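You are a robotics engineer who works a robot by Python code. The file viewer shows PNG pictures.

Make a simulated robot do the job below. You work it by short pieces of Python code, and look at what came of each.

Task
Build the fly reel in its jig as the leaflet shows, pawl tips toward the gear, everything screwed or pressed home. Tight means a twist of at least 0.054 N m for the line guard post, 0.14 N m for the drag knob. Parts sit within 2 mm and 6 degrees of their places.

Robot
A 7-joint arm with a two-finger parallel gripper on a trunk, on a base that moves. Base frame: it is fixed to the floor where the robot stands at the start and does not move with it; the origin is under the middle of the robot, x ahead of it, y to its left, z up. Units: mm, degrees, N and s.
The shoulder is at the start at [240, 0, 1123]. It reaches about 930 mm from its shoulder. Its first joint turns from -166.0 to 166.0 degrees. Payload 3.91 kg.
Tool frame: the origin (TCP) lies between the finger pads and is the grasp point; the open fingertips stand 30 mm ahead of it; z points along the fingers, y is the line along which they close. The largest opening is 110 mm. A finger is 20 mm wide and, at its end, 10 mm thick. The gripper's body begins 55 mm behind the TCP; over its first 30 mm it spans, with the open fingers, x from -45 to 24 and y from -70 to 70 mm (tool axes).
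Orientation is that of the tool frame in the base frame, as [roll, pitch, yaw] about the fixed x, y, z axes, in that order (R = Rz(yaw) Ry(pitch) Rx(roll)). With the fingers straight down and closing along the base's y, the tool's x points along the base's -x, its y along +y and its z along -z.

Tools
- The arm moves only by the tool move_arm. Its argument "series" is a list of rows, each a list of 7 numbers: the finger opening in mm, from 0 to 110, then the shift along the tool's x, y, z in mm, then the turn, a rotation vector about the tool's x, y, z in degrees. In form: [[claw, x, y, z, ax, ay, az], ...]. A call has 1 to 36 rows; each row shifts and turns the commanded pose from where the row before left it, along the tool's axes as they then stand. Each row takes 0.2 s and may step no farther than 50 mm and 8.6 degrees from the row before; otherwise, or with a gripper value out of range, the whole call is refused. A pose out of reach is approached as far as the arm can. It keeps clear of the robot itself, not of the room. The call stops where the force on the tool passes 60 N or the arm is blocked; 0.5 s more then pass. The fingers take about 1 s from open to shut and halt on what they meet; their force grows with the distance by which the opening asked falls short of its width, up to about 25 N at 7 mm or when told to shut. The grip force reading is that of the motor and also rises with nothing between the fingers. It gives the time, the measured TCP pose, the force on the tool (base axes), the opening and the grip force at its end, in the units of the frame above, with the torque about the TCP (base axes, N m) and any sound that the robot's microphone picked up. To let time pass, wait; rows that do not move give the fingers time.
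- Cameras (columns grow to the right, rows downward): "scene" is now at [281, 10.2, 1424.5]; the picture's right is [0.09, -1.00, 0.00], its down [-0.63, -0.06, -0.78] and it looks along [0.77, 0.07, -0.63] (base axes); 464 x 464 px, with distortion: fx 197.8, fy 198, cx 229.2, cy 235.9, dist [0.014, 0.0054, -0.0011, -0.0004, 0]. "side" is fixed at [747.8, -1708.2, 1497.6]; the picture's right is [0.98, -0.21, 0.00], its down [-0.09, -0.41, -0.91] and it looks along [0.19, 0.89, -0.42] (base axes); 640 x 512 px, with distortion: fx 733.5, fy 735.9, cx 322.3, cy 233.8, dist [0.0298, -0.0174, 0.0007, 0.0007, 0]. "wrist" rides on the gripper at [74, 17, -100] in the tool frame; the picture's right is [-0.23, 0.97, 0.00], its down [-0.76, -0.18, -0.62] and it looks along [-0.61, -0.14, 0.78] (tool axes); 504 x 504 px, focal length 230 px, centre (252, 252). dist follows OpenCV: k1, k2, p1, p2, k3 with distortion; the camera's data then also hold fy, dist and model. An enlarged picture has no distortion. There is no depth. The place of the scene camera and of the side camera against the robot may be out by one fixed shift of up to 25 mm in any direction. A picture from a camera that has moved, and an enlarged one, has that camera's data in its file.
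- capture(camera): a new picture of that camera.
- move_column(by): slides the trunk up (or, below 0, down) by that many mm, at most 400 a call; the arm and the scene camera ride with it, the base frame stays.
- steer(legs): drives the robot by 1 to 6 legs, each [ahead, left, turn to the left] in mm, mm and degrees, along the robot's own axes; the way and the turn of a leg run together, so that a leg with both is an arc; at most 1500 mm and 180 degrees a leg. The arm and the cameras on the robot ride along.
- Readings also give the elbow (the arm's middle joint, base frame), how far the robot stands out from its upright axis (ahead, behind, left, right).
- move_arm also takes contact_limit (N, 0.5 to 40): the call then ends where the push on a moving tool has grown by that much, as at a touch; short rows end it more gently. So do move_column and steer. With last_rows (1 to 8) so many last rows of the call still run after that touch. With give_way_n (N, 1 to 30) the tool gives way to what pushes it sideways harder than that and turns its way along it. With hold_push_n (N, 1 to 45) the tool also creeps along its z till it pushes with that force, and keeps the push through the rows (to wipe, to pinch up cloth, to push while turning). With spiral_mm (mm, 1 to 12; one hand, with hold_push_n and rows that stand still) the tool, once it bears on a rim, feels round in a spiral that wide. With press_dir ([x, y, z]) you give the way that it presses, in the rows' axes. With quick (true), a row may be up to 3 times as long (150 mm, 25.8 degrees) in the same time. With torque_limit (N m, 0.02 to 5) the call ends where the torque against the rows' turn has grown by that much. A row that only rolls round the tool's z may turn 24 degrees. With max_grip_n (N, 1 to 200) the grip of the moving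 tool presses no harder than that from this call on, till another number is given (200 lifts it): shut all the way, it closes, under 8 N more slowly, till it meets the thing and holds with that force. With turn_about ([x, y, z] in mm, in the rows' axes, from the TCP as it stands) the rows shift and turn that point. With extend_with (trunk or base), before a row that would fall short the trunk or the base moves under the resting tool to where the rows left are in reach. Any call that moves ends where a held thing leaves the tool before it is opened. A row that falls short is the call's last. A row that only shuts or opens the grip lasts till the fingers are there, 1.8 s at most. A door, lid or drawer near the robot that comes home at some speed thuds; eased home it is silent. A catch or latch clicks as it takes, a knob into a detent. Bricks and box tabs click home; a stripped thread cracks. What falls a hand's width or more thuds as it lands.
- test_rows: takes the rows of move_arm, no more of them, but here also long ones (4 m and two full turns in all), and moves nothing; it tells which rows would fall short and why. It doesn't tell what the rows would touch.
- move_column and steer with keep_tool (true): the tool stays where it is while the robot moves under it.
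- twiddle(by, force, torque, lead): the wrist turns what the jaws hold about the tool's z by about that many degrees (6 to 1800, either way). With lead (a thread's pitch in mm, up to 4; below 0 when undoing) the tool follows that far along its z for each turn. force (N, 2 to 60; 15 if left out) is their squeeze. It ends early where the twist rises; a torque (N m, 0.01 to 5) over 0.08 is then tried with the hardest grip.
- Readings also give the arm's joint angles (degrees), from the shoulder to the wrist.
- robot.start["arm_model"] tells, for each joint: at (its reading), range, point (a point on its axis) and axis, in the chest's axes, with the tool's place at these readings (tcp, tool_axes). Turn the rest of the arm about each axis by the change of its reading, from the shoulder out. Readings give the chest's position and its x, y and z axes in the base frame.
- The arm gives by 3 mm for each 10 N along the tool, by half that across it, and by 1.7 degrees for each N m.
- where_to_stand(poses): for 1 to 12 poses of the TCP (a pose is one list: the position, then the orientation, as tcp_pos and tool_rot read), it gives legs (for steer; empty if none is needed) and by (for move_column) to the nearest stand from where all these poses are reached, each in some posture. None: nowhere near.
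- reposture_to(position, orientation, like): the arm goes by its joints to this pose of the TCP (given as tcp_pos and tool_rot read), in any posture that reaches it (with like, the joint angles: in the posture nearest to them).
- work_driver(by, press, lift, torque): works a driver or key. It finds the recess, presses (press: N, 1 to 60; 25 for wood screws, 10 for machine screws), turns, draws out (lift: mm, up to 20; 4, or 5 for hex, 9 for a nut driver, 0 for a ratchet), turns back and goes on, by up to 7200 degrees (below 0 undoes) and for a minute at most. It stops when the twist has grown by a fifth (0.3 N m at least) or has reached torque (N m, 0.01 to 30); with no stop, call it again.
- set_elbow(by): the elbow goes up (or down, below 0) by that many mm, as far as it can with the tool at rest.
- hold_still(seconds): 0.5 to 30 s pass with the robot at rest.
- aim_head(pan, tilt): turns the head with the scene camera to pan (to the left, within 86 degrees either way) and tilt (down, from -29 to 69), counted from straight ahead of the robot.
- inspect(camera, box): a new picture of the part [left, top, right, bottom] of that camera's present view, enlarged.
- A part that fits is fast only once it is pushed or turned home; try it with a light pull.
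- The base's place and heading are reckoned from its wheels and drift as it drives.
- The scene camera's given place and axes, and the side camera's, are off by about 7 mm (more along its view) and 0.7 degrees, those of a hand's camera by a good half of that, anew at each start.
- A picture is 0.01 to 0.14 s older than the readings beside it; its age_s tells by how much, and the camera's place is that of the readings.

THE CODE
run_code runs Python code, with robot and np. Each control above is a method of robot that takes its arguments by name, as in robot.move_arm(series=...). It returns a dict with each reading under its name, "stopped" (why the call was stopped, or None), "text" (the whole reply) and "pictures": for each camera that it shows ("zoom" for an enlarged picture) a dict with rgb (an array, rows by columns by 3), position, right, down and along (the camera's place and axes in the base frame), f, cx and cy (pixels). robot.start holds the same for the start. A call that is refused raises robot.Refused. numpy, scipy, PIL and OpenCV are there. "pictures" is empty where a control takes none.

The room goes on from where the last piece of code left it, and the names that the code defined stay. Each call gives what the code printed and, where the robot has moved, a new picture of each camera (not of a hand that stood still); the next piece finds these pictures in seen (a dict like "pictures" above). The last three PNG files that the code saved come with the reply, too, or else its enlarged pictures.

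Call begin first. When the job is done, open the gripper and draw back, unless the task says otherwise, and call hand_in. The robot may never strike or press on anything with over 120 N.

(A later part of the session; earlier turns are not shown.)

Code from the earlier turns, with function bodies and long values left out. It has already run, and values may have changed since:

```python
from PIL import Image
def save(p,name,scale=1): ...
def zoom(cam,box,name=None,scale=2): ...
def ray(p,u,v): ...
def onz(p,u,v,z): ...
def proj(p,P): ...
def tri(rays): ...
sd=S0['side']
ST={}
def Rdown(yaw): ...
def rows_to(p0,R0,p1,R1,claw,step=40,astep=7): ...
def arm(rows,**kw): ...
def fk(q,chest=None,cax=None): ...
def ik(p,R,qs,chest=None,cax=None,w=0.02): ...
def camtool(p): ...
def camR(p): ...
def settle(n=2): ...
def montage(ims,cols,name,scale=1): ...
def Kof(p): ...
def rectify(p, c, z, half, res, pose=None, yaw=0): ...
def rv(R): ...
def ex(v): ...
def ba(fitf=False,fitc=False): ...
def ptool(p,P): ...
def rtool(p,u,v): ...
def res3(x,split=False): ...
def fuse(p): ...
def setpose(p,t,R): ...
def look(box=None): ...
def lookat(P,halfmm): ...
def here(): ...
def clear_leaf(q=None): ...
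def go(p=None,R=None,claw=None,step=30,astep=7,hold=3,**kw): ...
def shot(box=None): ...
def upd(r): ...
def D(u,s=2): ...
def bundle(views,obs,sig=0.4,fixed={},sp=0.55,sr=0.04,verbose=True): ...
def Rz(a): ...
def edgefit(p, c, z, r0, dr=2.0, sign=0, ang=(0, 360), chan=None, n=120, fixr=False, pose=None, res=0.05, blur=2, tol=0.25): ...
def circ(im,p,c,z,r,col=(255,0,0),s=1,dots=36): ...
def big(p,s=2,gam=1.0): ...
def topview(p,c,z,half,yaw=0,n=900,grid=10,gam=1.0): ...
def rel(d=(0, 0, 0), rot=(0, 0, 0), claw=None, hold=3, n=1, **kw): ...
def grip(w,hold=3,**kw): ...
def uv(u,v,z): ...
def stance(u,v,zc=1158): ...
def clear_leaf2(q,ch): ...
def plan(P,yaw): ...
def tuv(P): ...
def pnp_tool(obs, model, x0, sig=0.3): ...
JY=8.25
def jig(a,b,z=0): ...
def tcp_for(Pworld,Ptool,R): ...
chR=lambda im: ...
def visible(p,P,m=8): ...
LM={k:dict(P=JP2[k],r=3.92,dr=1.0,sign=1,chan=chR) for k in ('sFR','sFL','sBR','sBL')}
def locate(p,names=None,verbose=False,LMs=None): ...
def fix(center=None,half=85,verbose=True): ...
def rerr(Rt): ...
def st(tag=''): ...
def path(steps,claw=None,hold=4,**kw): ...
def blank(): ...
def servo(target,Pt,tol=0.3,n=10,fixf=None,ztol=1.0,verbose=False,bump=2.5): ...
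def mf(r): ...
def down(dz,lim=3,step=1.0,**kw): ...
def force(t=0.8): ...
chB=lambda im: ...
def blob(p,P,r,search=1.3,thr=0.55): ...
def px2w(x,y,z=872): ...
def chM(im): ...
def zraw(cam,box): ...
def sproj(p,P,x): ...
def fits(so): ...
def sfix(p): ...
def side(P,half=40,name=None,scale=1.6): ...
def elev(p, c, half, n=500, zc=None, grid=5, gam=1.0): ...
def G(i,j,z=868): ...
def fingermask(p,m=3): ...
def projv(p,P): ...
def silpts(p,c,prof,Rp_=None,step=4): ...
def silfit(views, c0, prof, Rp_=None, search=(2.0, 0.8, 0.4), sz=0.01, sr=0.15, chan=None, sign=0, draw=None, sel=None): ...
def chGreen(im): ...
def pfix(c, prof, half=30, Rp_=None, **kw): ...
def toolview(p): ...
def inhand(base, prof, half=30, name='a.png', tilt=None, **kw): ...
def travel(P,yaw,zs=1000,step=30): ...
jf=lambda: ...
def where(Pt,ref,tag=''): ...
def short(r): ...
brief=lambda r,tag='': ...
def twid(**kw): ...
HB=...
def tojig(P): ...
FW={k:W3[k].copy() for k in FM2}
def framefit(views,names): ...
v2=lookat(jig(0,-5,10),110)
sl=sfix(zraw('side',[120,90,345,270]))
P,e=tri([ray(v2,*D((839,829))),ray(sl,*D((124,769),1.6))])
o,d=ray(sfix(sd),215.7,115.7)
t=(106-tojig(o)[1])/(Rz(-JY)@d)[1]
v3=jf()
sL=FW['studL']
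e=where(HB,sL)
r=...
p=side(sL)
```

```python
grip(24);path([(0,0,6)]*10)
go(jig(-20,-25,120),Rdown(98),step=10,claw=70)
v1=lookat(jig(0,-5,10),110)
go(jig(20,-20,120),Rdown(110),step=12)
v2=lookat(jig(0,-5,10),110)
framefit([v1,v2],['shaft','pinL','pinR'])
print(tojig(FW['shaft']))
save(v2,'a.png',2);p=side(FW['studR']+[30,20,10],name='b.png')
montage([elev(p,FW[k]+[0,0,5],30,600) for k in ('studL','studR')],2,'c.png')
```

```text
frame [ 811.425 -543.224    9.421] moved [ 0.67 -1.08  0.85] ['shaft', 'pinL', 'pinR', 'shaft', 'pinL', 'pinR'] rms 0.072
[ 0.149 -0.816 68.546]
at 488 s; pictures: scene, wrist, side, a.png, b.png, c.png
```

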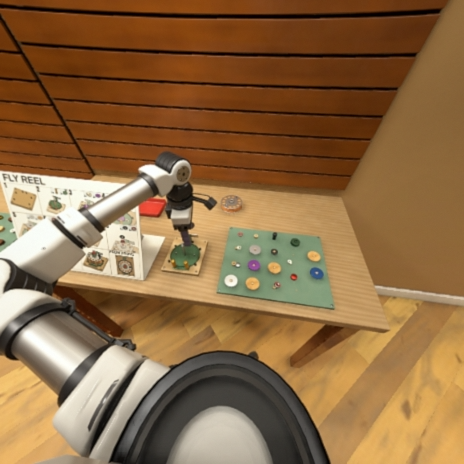

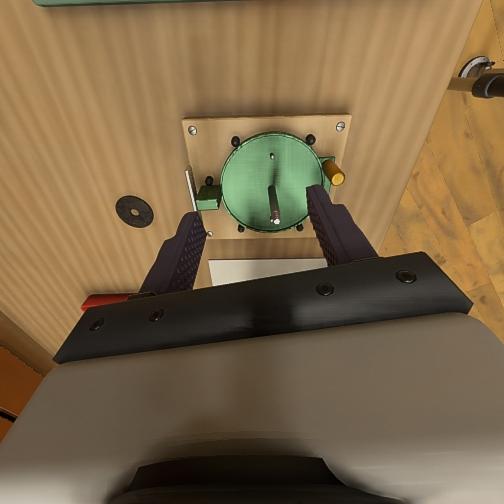

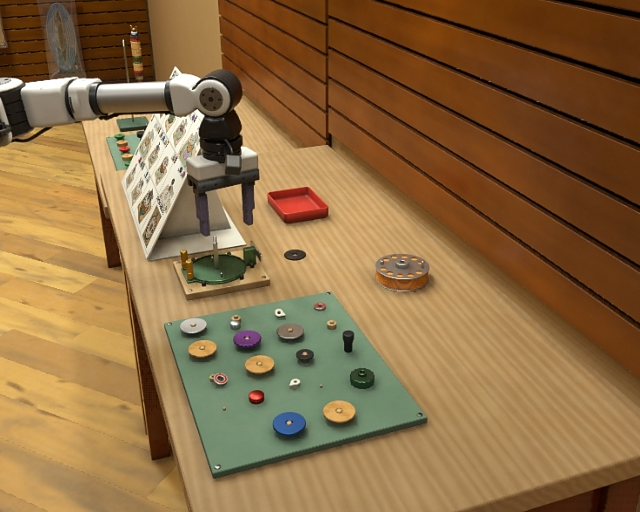

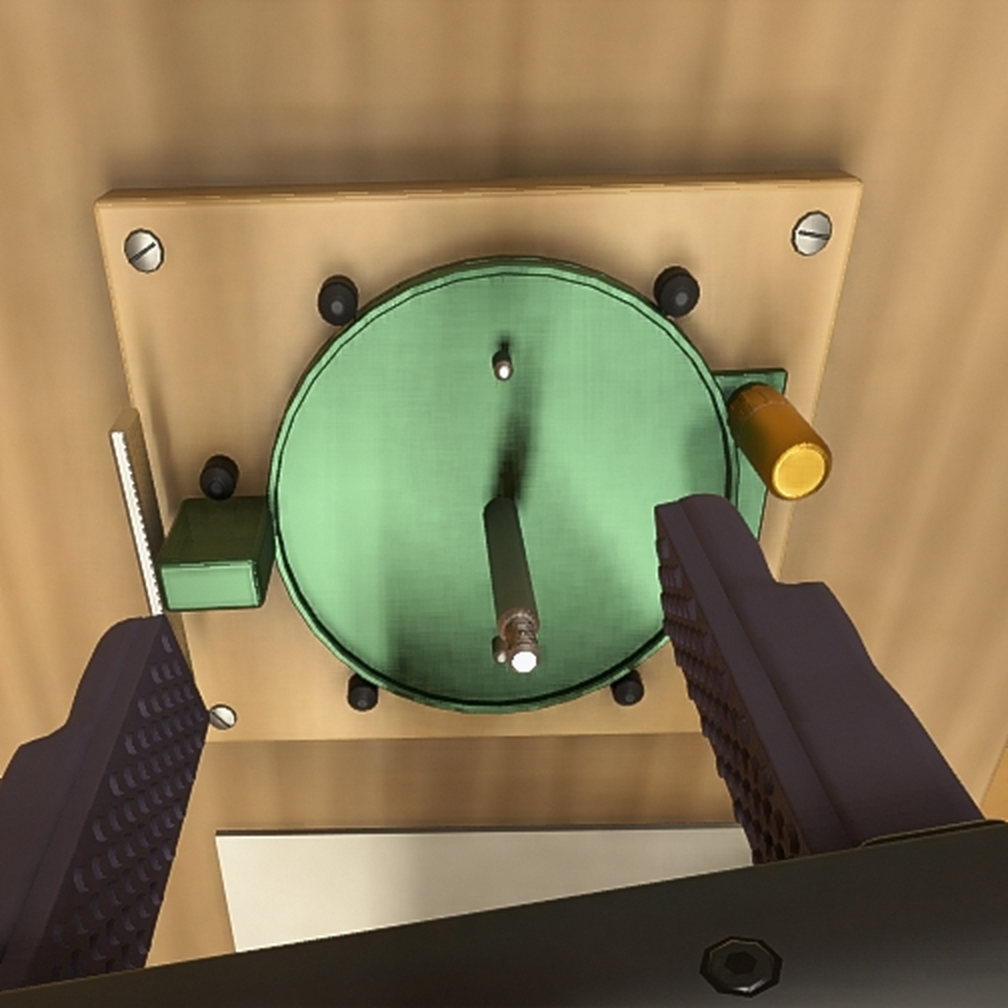

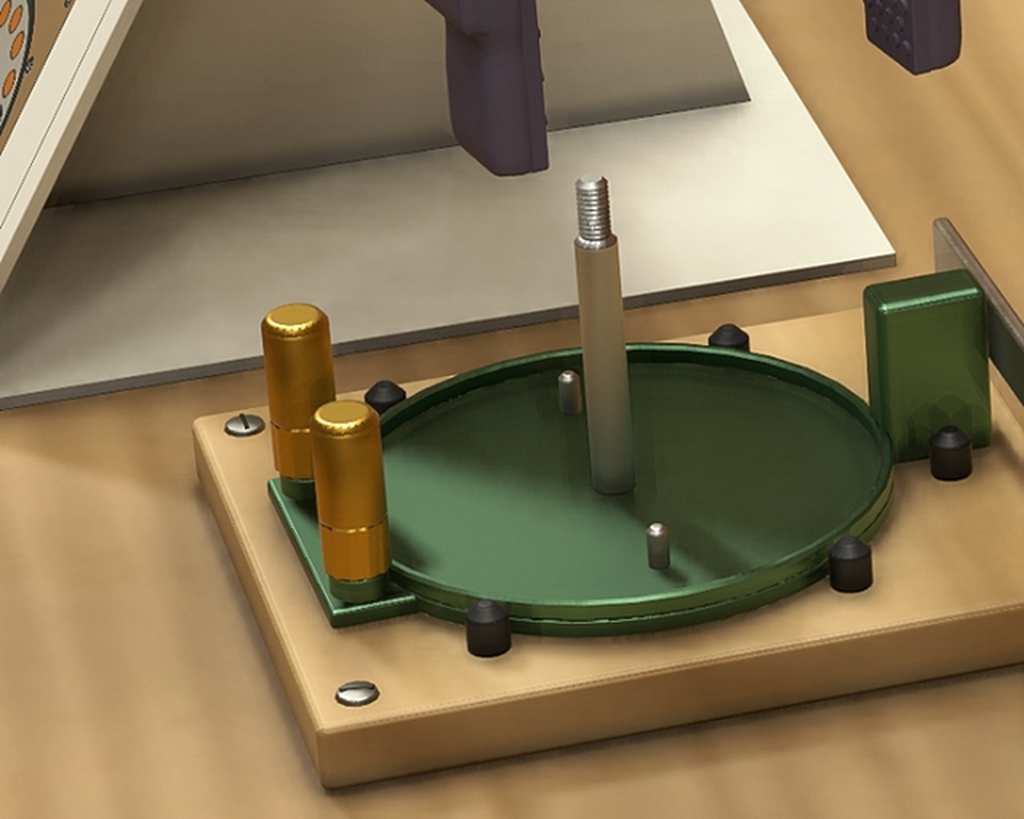

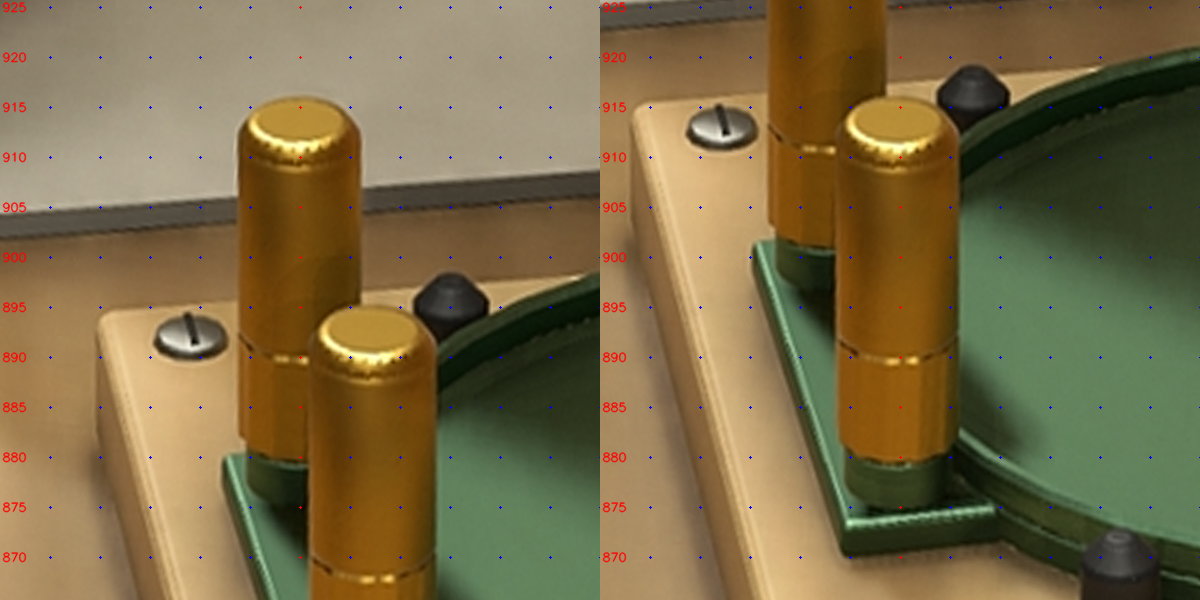

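```python
def disc(r,t,ch=0.4): return [(r-ch,0),(r,ch),(r,t-ch),(r-ch,t)]
def chMat(im):
    s=im.sum(2)+30;return -np.hypot(300*((im[...,1]-im[...,0])/s-0.062),300*((im[...,1]-im[...,2])/s-0.075))
GEAR=disc(20.6,5)
Pg=G(1,1,877)
travel(Pg,98);grip(52)
go(Pg+[0,0,48],Rdown(98),step=10)
p=lookat(Pg,36);dr=[]
print(Pg,silfit(p,Pg,GEAR,draw=dr,sr=1.0),p['t'])
for r0,sg in ((5.0,0),(4.4,0)): print(edgefit(p,Pg,882,r0,1.0,sign=sg))
Image.fromarray(dr[0]).save('a.png');Image.fromarray(topview(p,Pg,882,25,98,900,5)).save('b.png')
p=side(FW['shaft']-[0,0,35]);Image.fromarray(elev(p,FW['shaft']-[0,0,35],42,1000)).save('c.png')
```

```text
[ 836.492 -782.998  877.   ] (array([ 836.727, -782.296,  877.   ]), -1.0, 0.39) [ 836.447 -781.751  924.741]
(array([ 836.639, -783.344,    4.977]), np.float64(1.0))
(array([ 836.638, -783.342,    4.977]), np.float64(1.0))
at 495 s; pictures: scene, wrist, side, a.png, b.png, c.png
```

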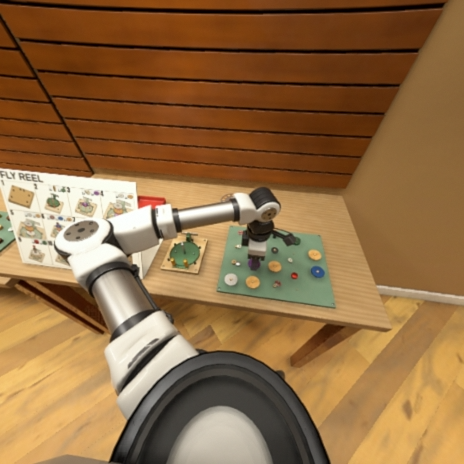

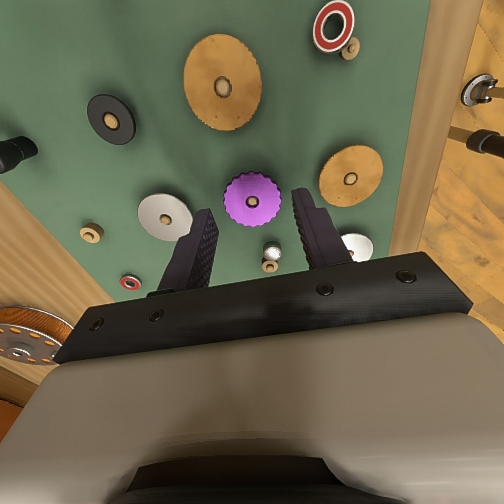

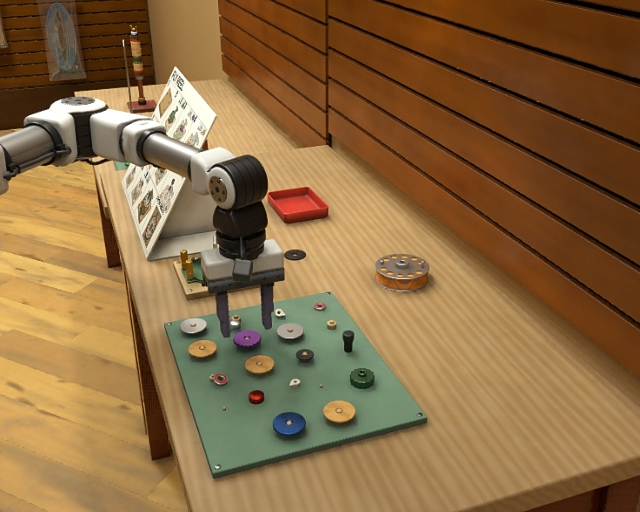

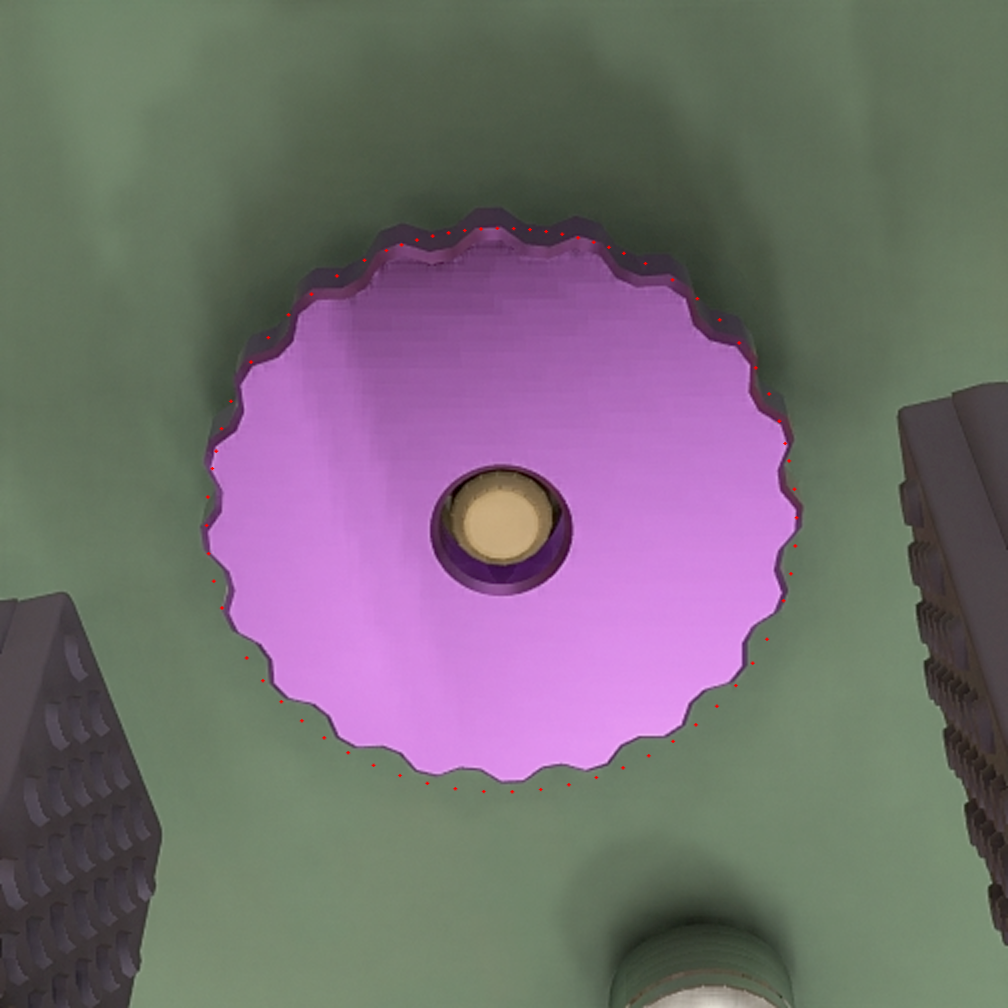

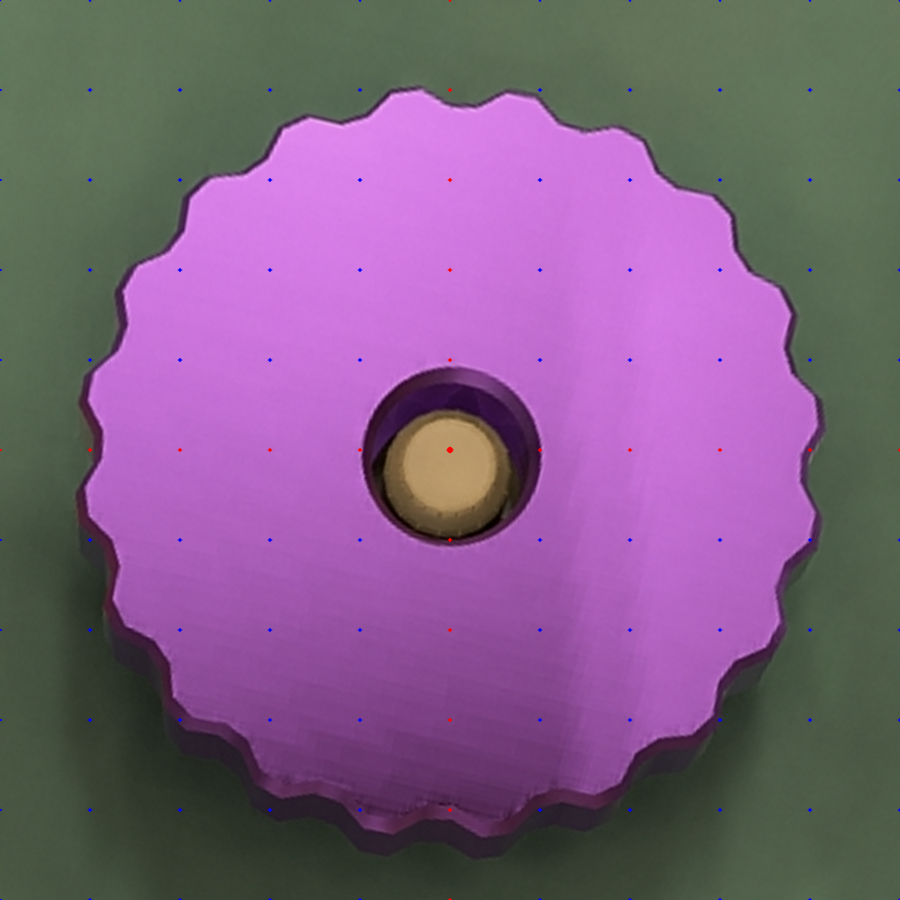

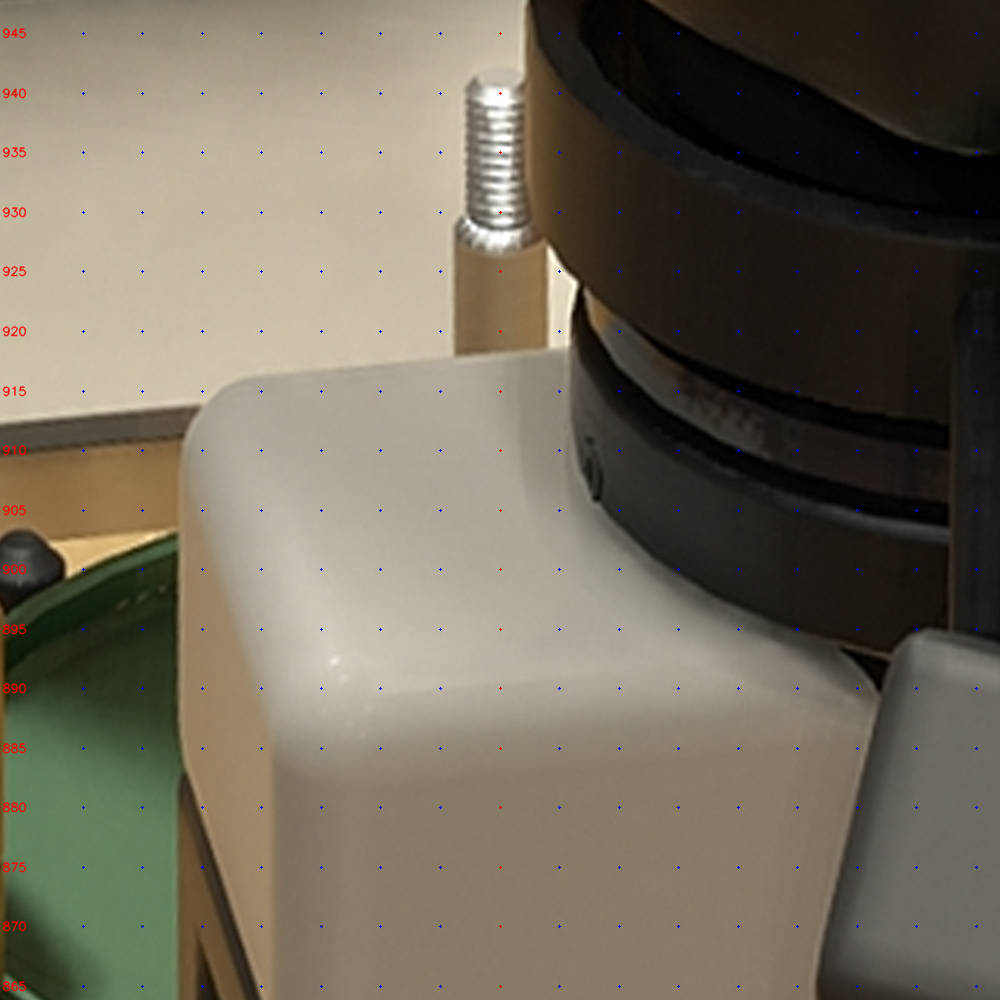

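```python
print(ST['r']['chest position'],ST['r']['trunk travel left (down, up)'])
def hfix(c,r0,half=30,dr=1.8,**kw):
    # c: centre of a level circle of radius r0
    p=lookat(c,half);x,qf=edgefit(p,c,c[2],r0,dr,fixr=True,**kw);x,qf=edgefit(p,x,c[2],r0,0.5,**kw)
    setpose(p,p['t']+np.r_[np.array(c[:2])-x[:2],0],p['R']);p['res']=(round(float(x[2]),2),round(float(qf),2))
    ST['p']=p['t'].copy();ST['R']=p['R'].copy();return p
def hinhand(zt,r0,guess=(0,0),name='a.png',half=30,also=None,**kw):
    p=toolview(lookat(ST['p']+ST['R']@np.array([0,0,zt]),half))
    x,qf=edgefit(p,guess,zt,r0,1.5,fixr=True,**kw);x,qf=edgefit(p,x,zt,r0,0.5,**kw)
    im=big(p,2,0.8);circ(im,p,x,zt,x[2],s=2,dots=16)
    if also: circ(im,p,x,zt,also,s=2,dots=48)
    if name: Image.fromarray(im).save(name)
    print('in hand',x.round(2),round(qf,2));return np.array([x[0],x[1],zt])
Hg=np.array([836.64,-783.34,882.0])
go(Hg+[0,0,26],Rdown(98),step=4,contact_limit=3)
zs=[]
p=servo(Hg+[0,0,24.5],[0,0,0],tol=0.45,ztol=0.7,fixf=lambda:hfix(Hg,4.98));zs.append(p['t'][2])
grip(46);brief(grip(0,max_grip_n=5));brief(grip(0,max_grip_n=12))
zt=ST['p'][2]-882;print(zt,zs[0]-882)
side(Hg,name='c.png')
path([(0,0,2)]*4+[(0,0,5)]*5)
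HT=hinhand(zt,4.98,also=20.5);side(ST['p']-[0,0,25],name='b.png')
```

```text
[334.0, -825.4, 1149.2] [-673.0, 10.0]
servo 3 err [ 0.24  0.33 -0.68] rot [179.83   0.29 -81.56] (4.99, 1.0)
t 503.2 p [836.7, -782.2, 907.4] rot [179.8, 0.3, -81.5] F [0.4, -0.5, -0.9] T [-0.01, 0.0, -0.03] w 40.9 g 5.8 ['mean force: [0.04, -0.04, 0.03]']
t 504.1 p [836.7, -782.2, 907.4] rot [179.8, 0.3, -81.5] F [-0.2, 0.5, 0.1] T [0.04, 0.01, 0.04] w 40.6 g 11.7 ['mean force: [-0.04, 0.07, -0.14]']
25.239830728140078 25.181342788090205
in hand [-0.1   0.01  4.98] 1.0
at 507 s; pictures: scene, wrist, side, c.png, a.png, b.png
```

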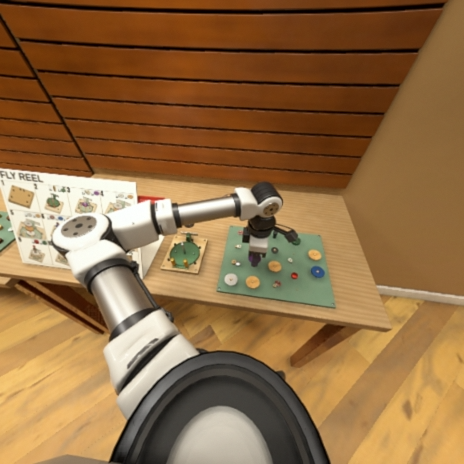

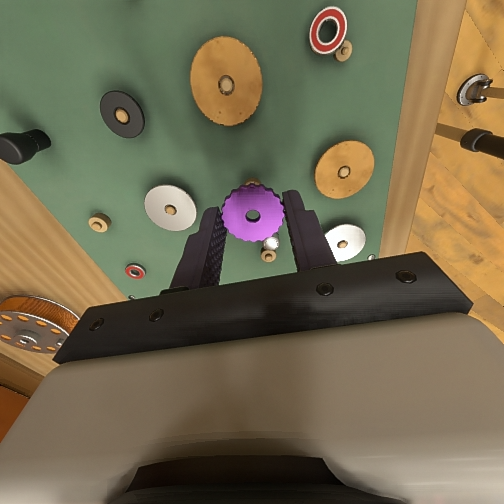

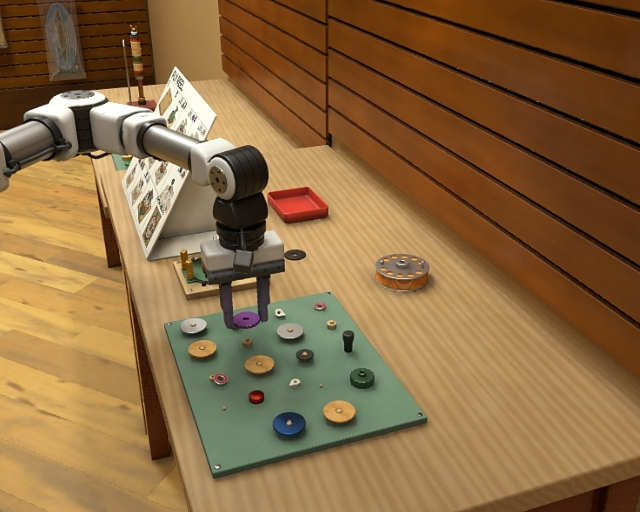

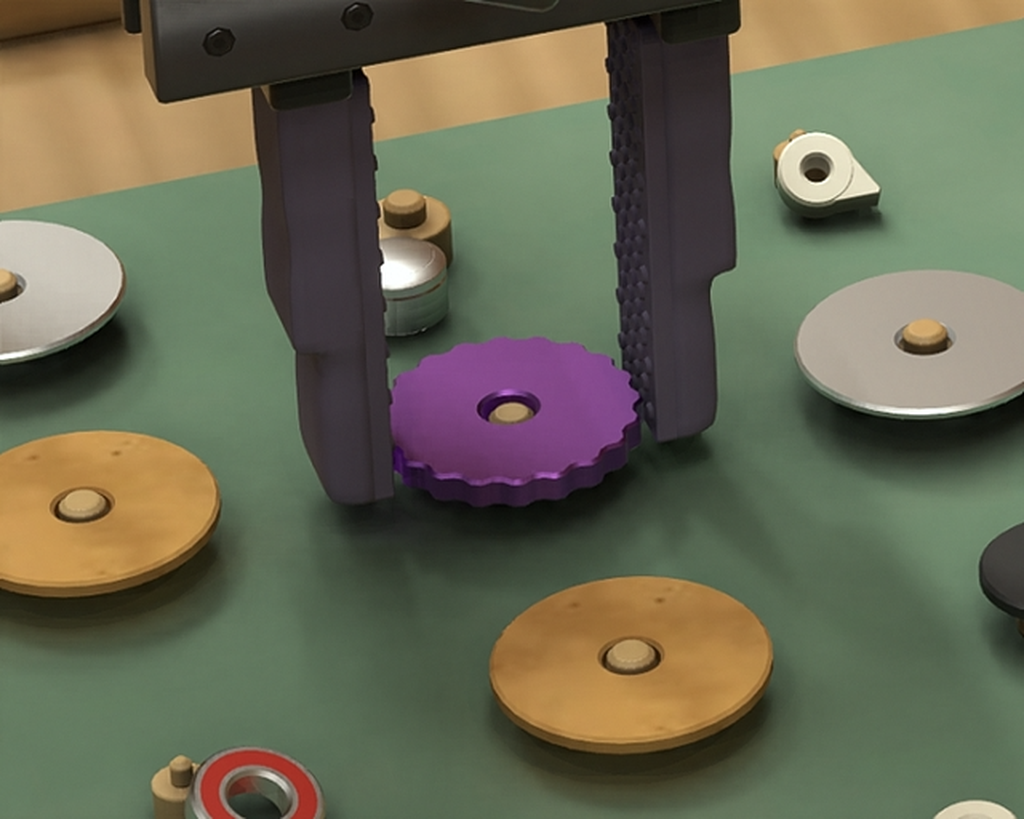

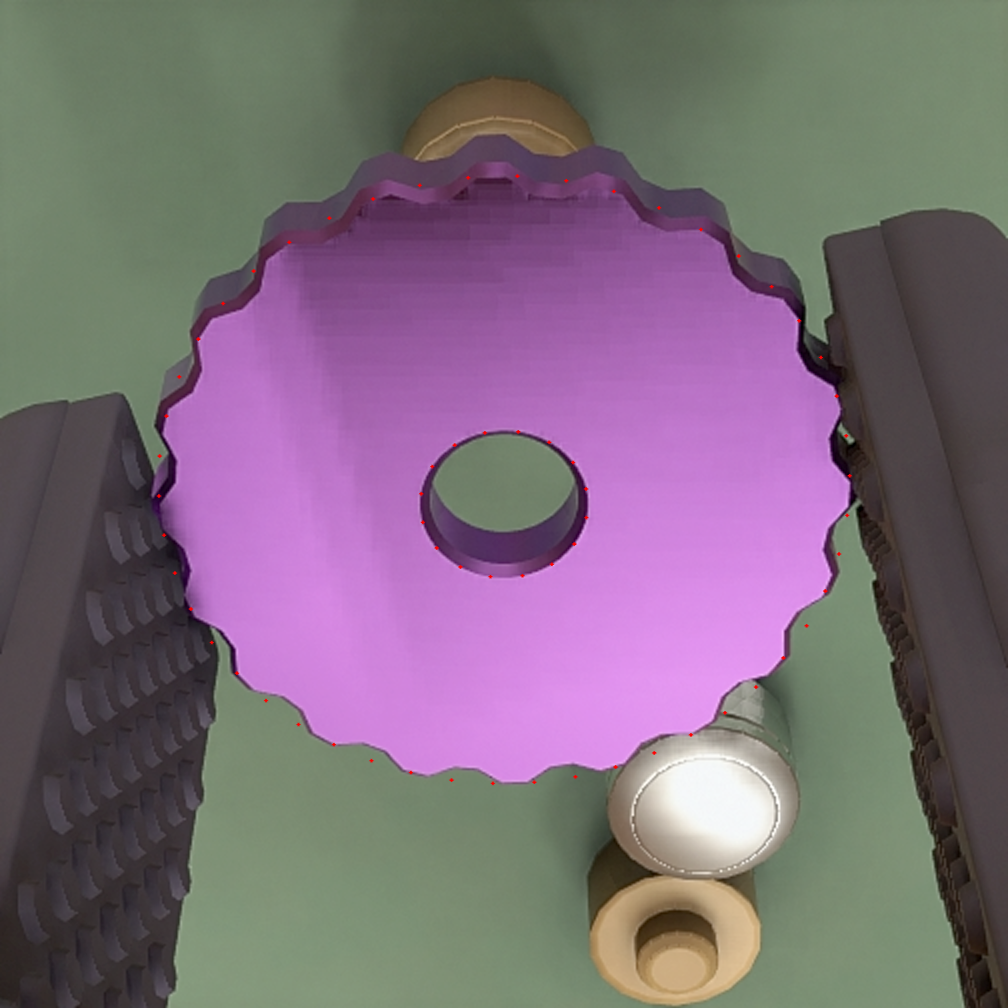

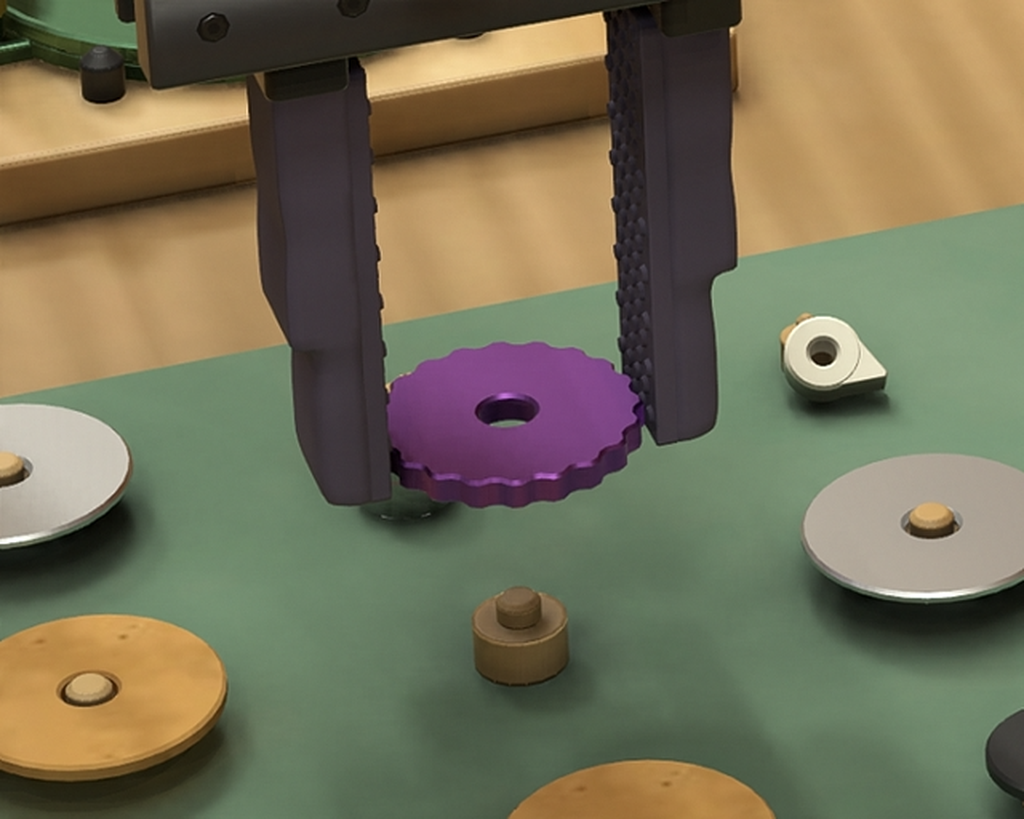

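```python
jf=lambda:fix(jig(0,-18,10),105,verbose=False)
LMshaft=LM.pop('shaft',None)
def over_shaft(Hb,yaw=98,gap=3,tol=0.3):
    s_=FW['shaft']
    travel(s_+[0,0,Hb[2]+25],yaw,zs=max(1000,s_[2]+Hb[2]+25))
    go(s_+[0,0,Hb[2]+gap+4],Rdown(yaw),step=6,contact_limit=3)
    return servo(s_+[0,0,gap],Hb,tol=tol,fixf=jf)
def slide(Hb,zend,seg=15,lim=3):
    # lower the held part along the shaft till its underside is at zend
    s_=FW['shaft']
    for it in range(12):
        p=jf();P=p['t']+p['R']@Hb;e=s_-P;dz=P[2]-zend
        print('  z %.1f off'%P[2],(-e[:2]).round(2),'F',mf(ST['r']).round(1),len(p['res']))
        if dz<0.6: return True
        dz=dz if dz<seg*1.3 else seg;n=int(np.ceil(dz/1.0));c=np.clip(e[:2]*0.7,-0.8,0.8)
        r=path([(c[0]/min(n,3),c[1]/min(n,3),-dz/n)]*min(n,3)+[(0,0,-dz/n)]*max(0,n-3),hold=3,contact_limit=lim)
        if r['stopped']:
            p=jf();P=p['t']+p['R']@Hb;print('  stop at z %.1f off'%P[2],(P-s_)[:2].round(2),r['contact_force']);return False
HB=HT+[0,0,5]
p=over_shaft(HB);side(FW['shaft']-[0,0,10],name='c.png')
ok=slide(HB,915)
hinhand(HT[2],4.98,also=20.5);side(FW['shaft']-[0,0,35],name='b.png')
```

```text
servo 7 err [ 0.06 -0.27 -0.74] rot [179.87   0.19 -82.2 ] {'sFR': 0.04, 'sFL': 0.09, 'sBR': 0.09}
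  z 944.6 off [-0.06  0.27] F [ 0.3 -0.1  0.1] 3
  z 929.2 off [-0.17  0.34] F [ 0.  -0.2  0.2] 3
  z 915.9 off [-0.63 -0.11] F [ 0.   0.3 -0.3] 3
  z 914.8 off [0.3  0.21] F [ 0.  -0.4 -0.1] 3
in hand [-0.1   0.01  5.  ] 0.75
at 528 s; pictures: scene, wrist, side, c.png, a.png, b.png
```

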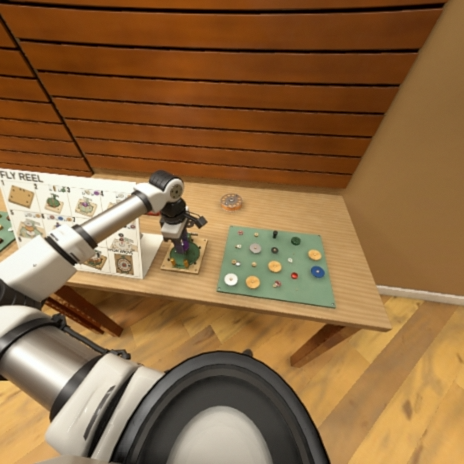

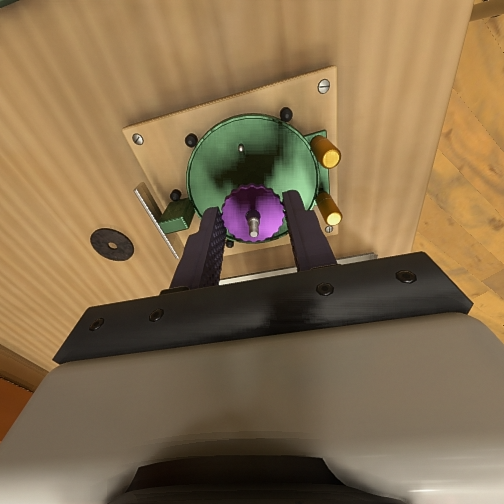

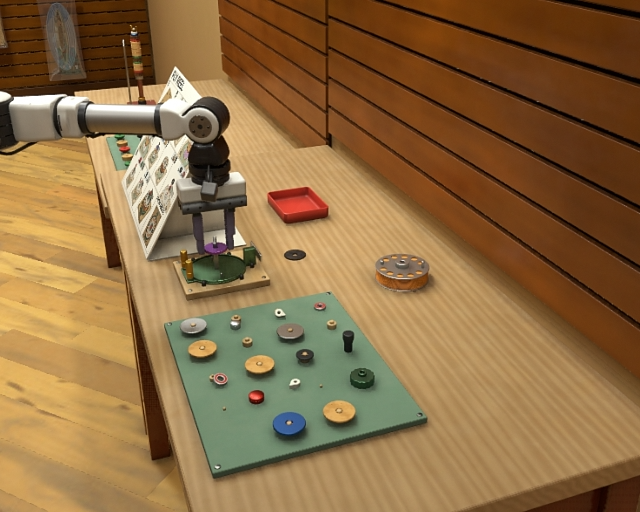

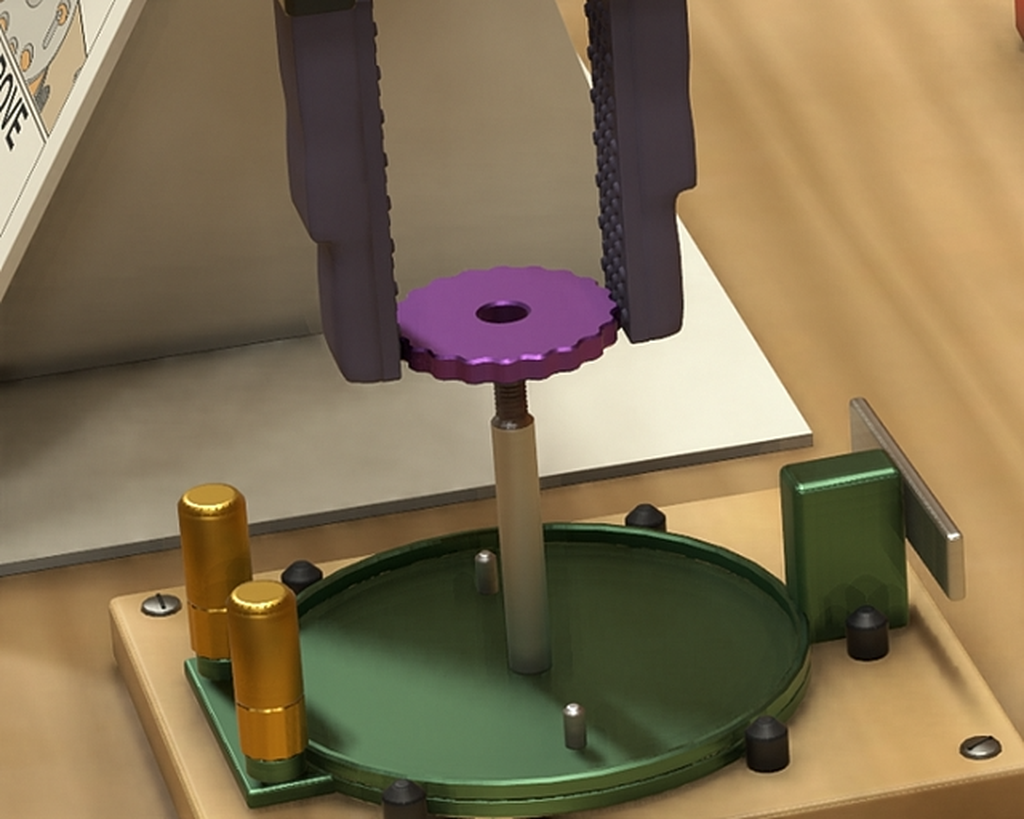

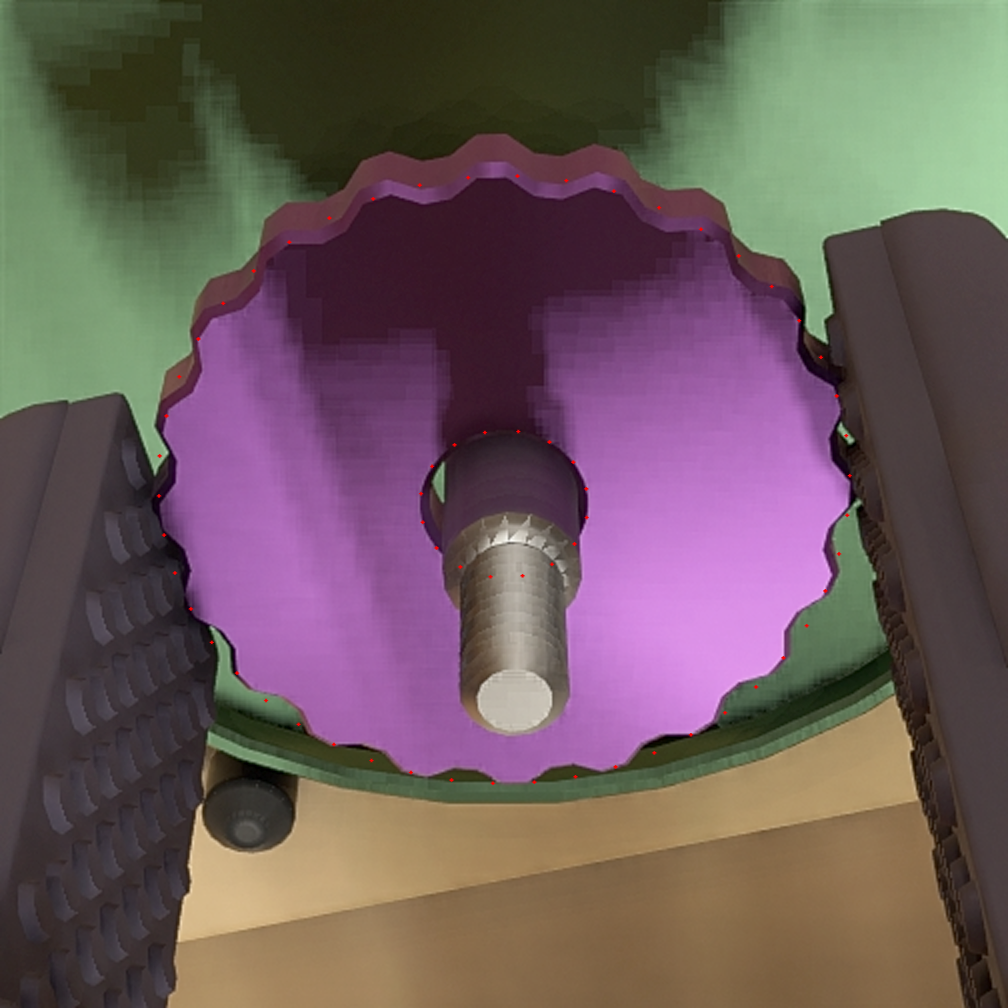

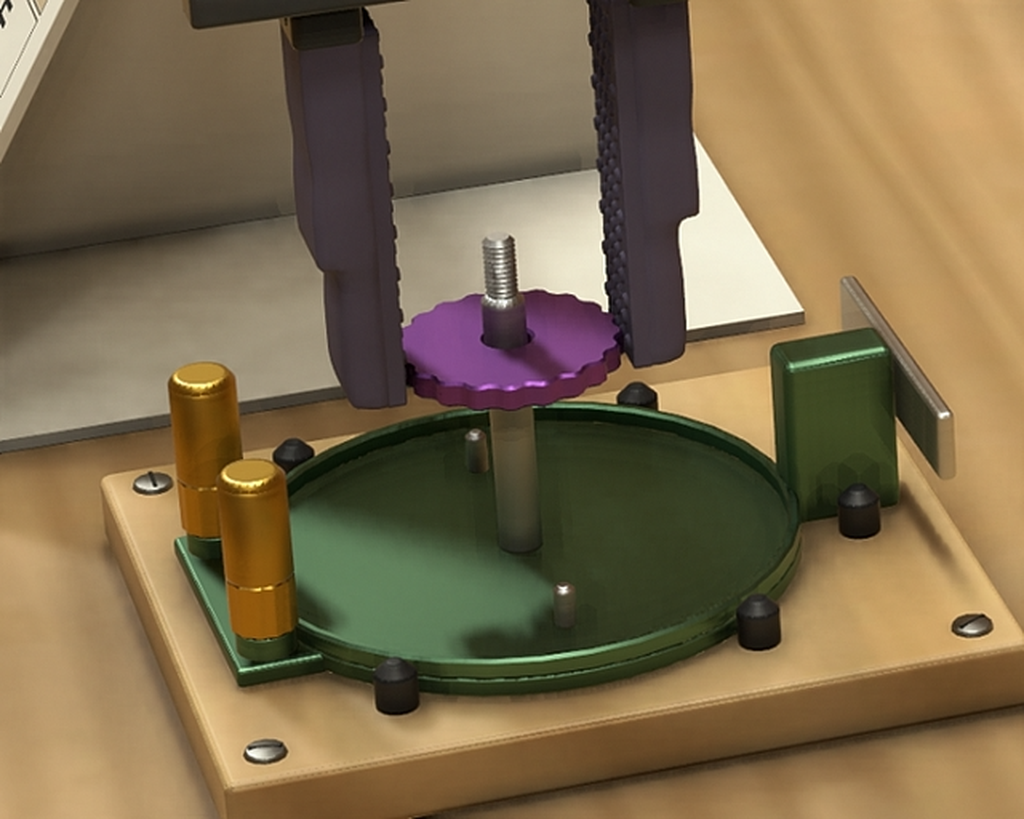

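```python
ok=slide(HB,880)
r=down(7,2.5,step=0.7);brief(r);e=where(HB,FW['shaft']);print('underside z',FW['shaft'][2]+e[2])
side(FW['shaft']-[0,0,45],name='c.png')
brief(grip(50));path([(0,0,3)]*3+[(0,0,8)]*9)
v1=lookat(jig(0,-5,10),110);framefit([v1],['shaft','pinL','pinR']);save(v1,'a.png',2)
p=side(FW['shaft']-[0,0,45]);Image.fromarray(elev(p,FW['shaft']-[0,0,50],36,1000)).save('b.png')
```

```text
z 914.8 off [0.27 0.19] F [ 0.  -0.4 -0.1] 3
  z 899.9 off [ 0.14 -0.38] F [-0.1 -0.1 -0.5] 2
  z 884.7 off [ 0.12 -0.33] F [ 0.  -0.2 -0.2] 2
  z 880.3 off [-0.16  0.39] F [ 0.1 -0.1  0.1] 2
STOPPED stopped in row 6: the force on the tool changed by as much as was asked; the commanded pose now lies on the row's line, as far along as the tool got
t 539.6 p [811.9, -543.2, 908.1] rot [179.9, 0.2, -82.2] F [-1.2, 0.2, 0.8] T [0.0, 0.01, -0.02] w 40.6 g 11.6 ["stopped in row 6: the force on the tool changed by as much as was asked; the commanded pose now lies on the row's line, as far along as the tool got"]
 part-ref [  0.07   0.51 -62.82] rot [179.9   0.2 -82.2] 2
underside z 878.0225633255953
t 540.7 p [811.9, -543.2, 908.1] rot [179.9, 0.2, -82.2] F [0.4, 0.2, 0.2] T [0.02, -0.01, -0.01] w 49.8 g 0.1 ['mean force: [-0.01, 0.13, -0.12]']
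frame [ 811.899 -543.015    9.191] moved [ 0.47  0.21 -0.23] ['shaft', 'pinL', 'pinR'] rms 0.025
at 544 s; pictures: scene, wrist, side, c.png, a.png, b.png
```

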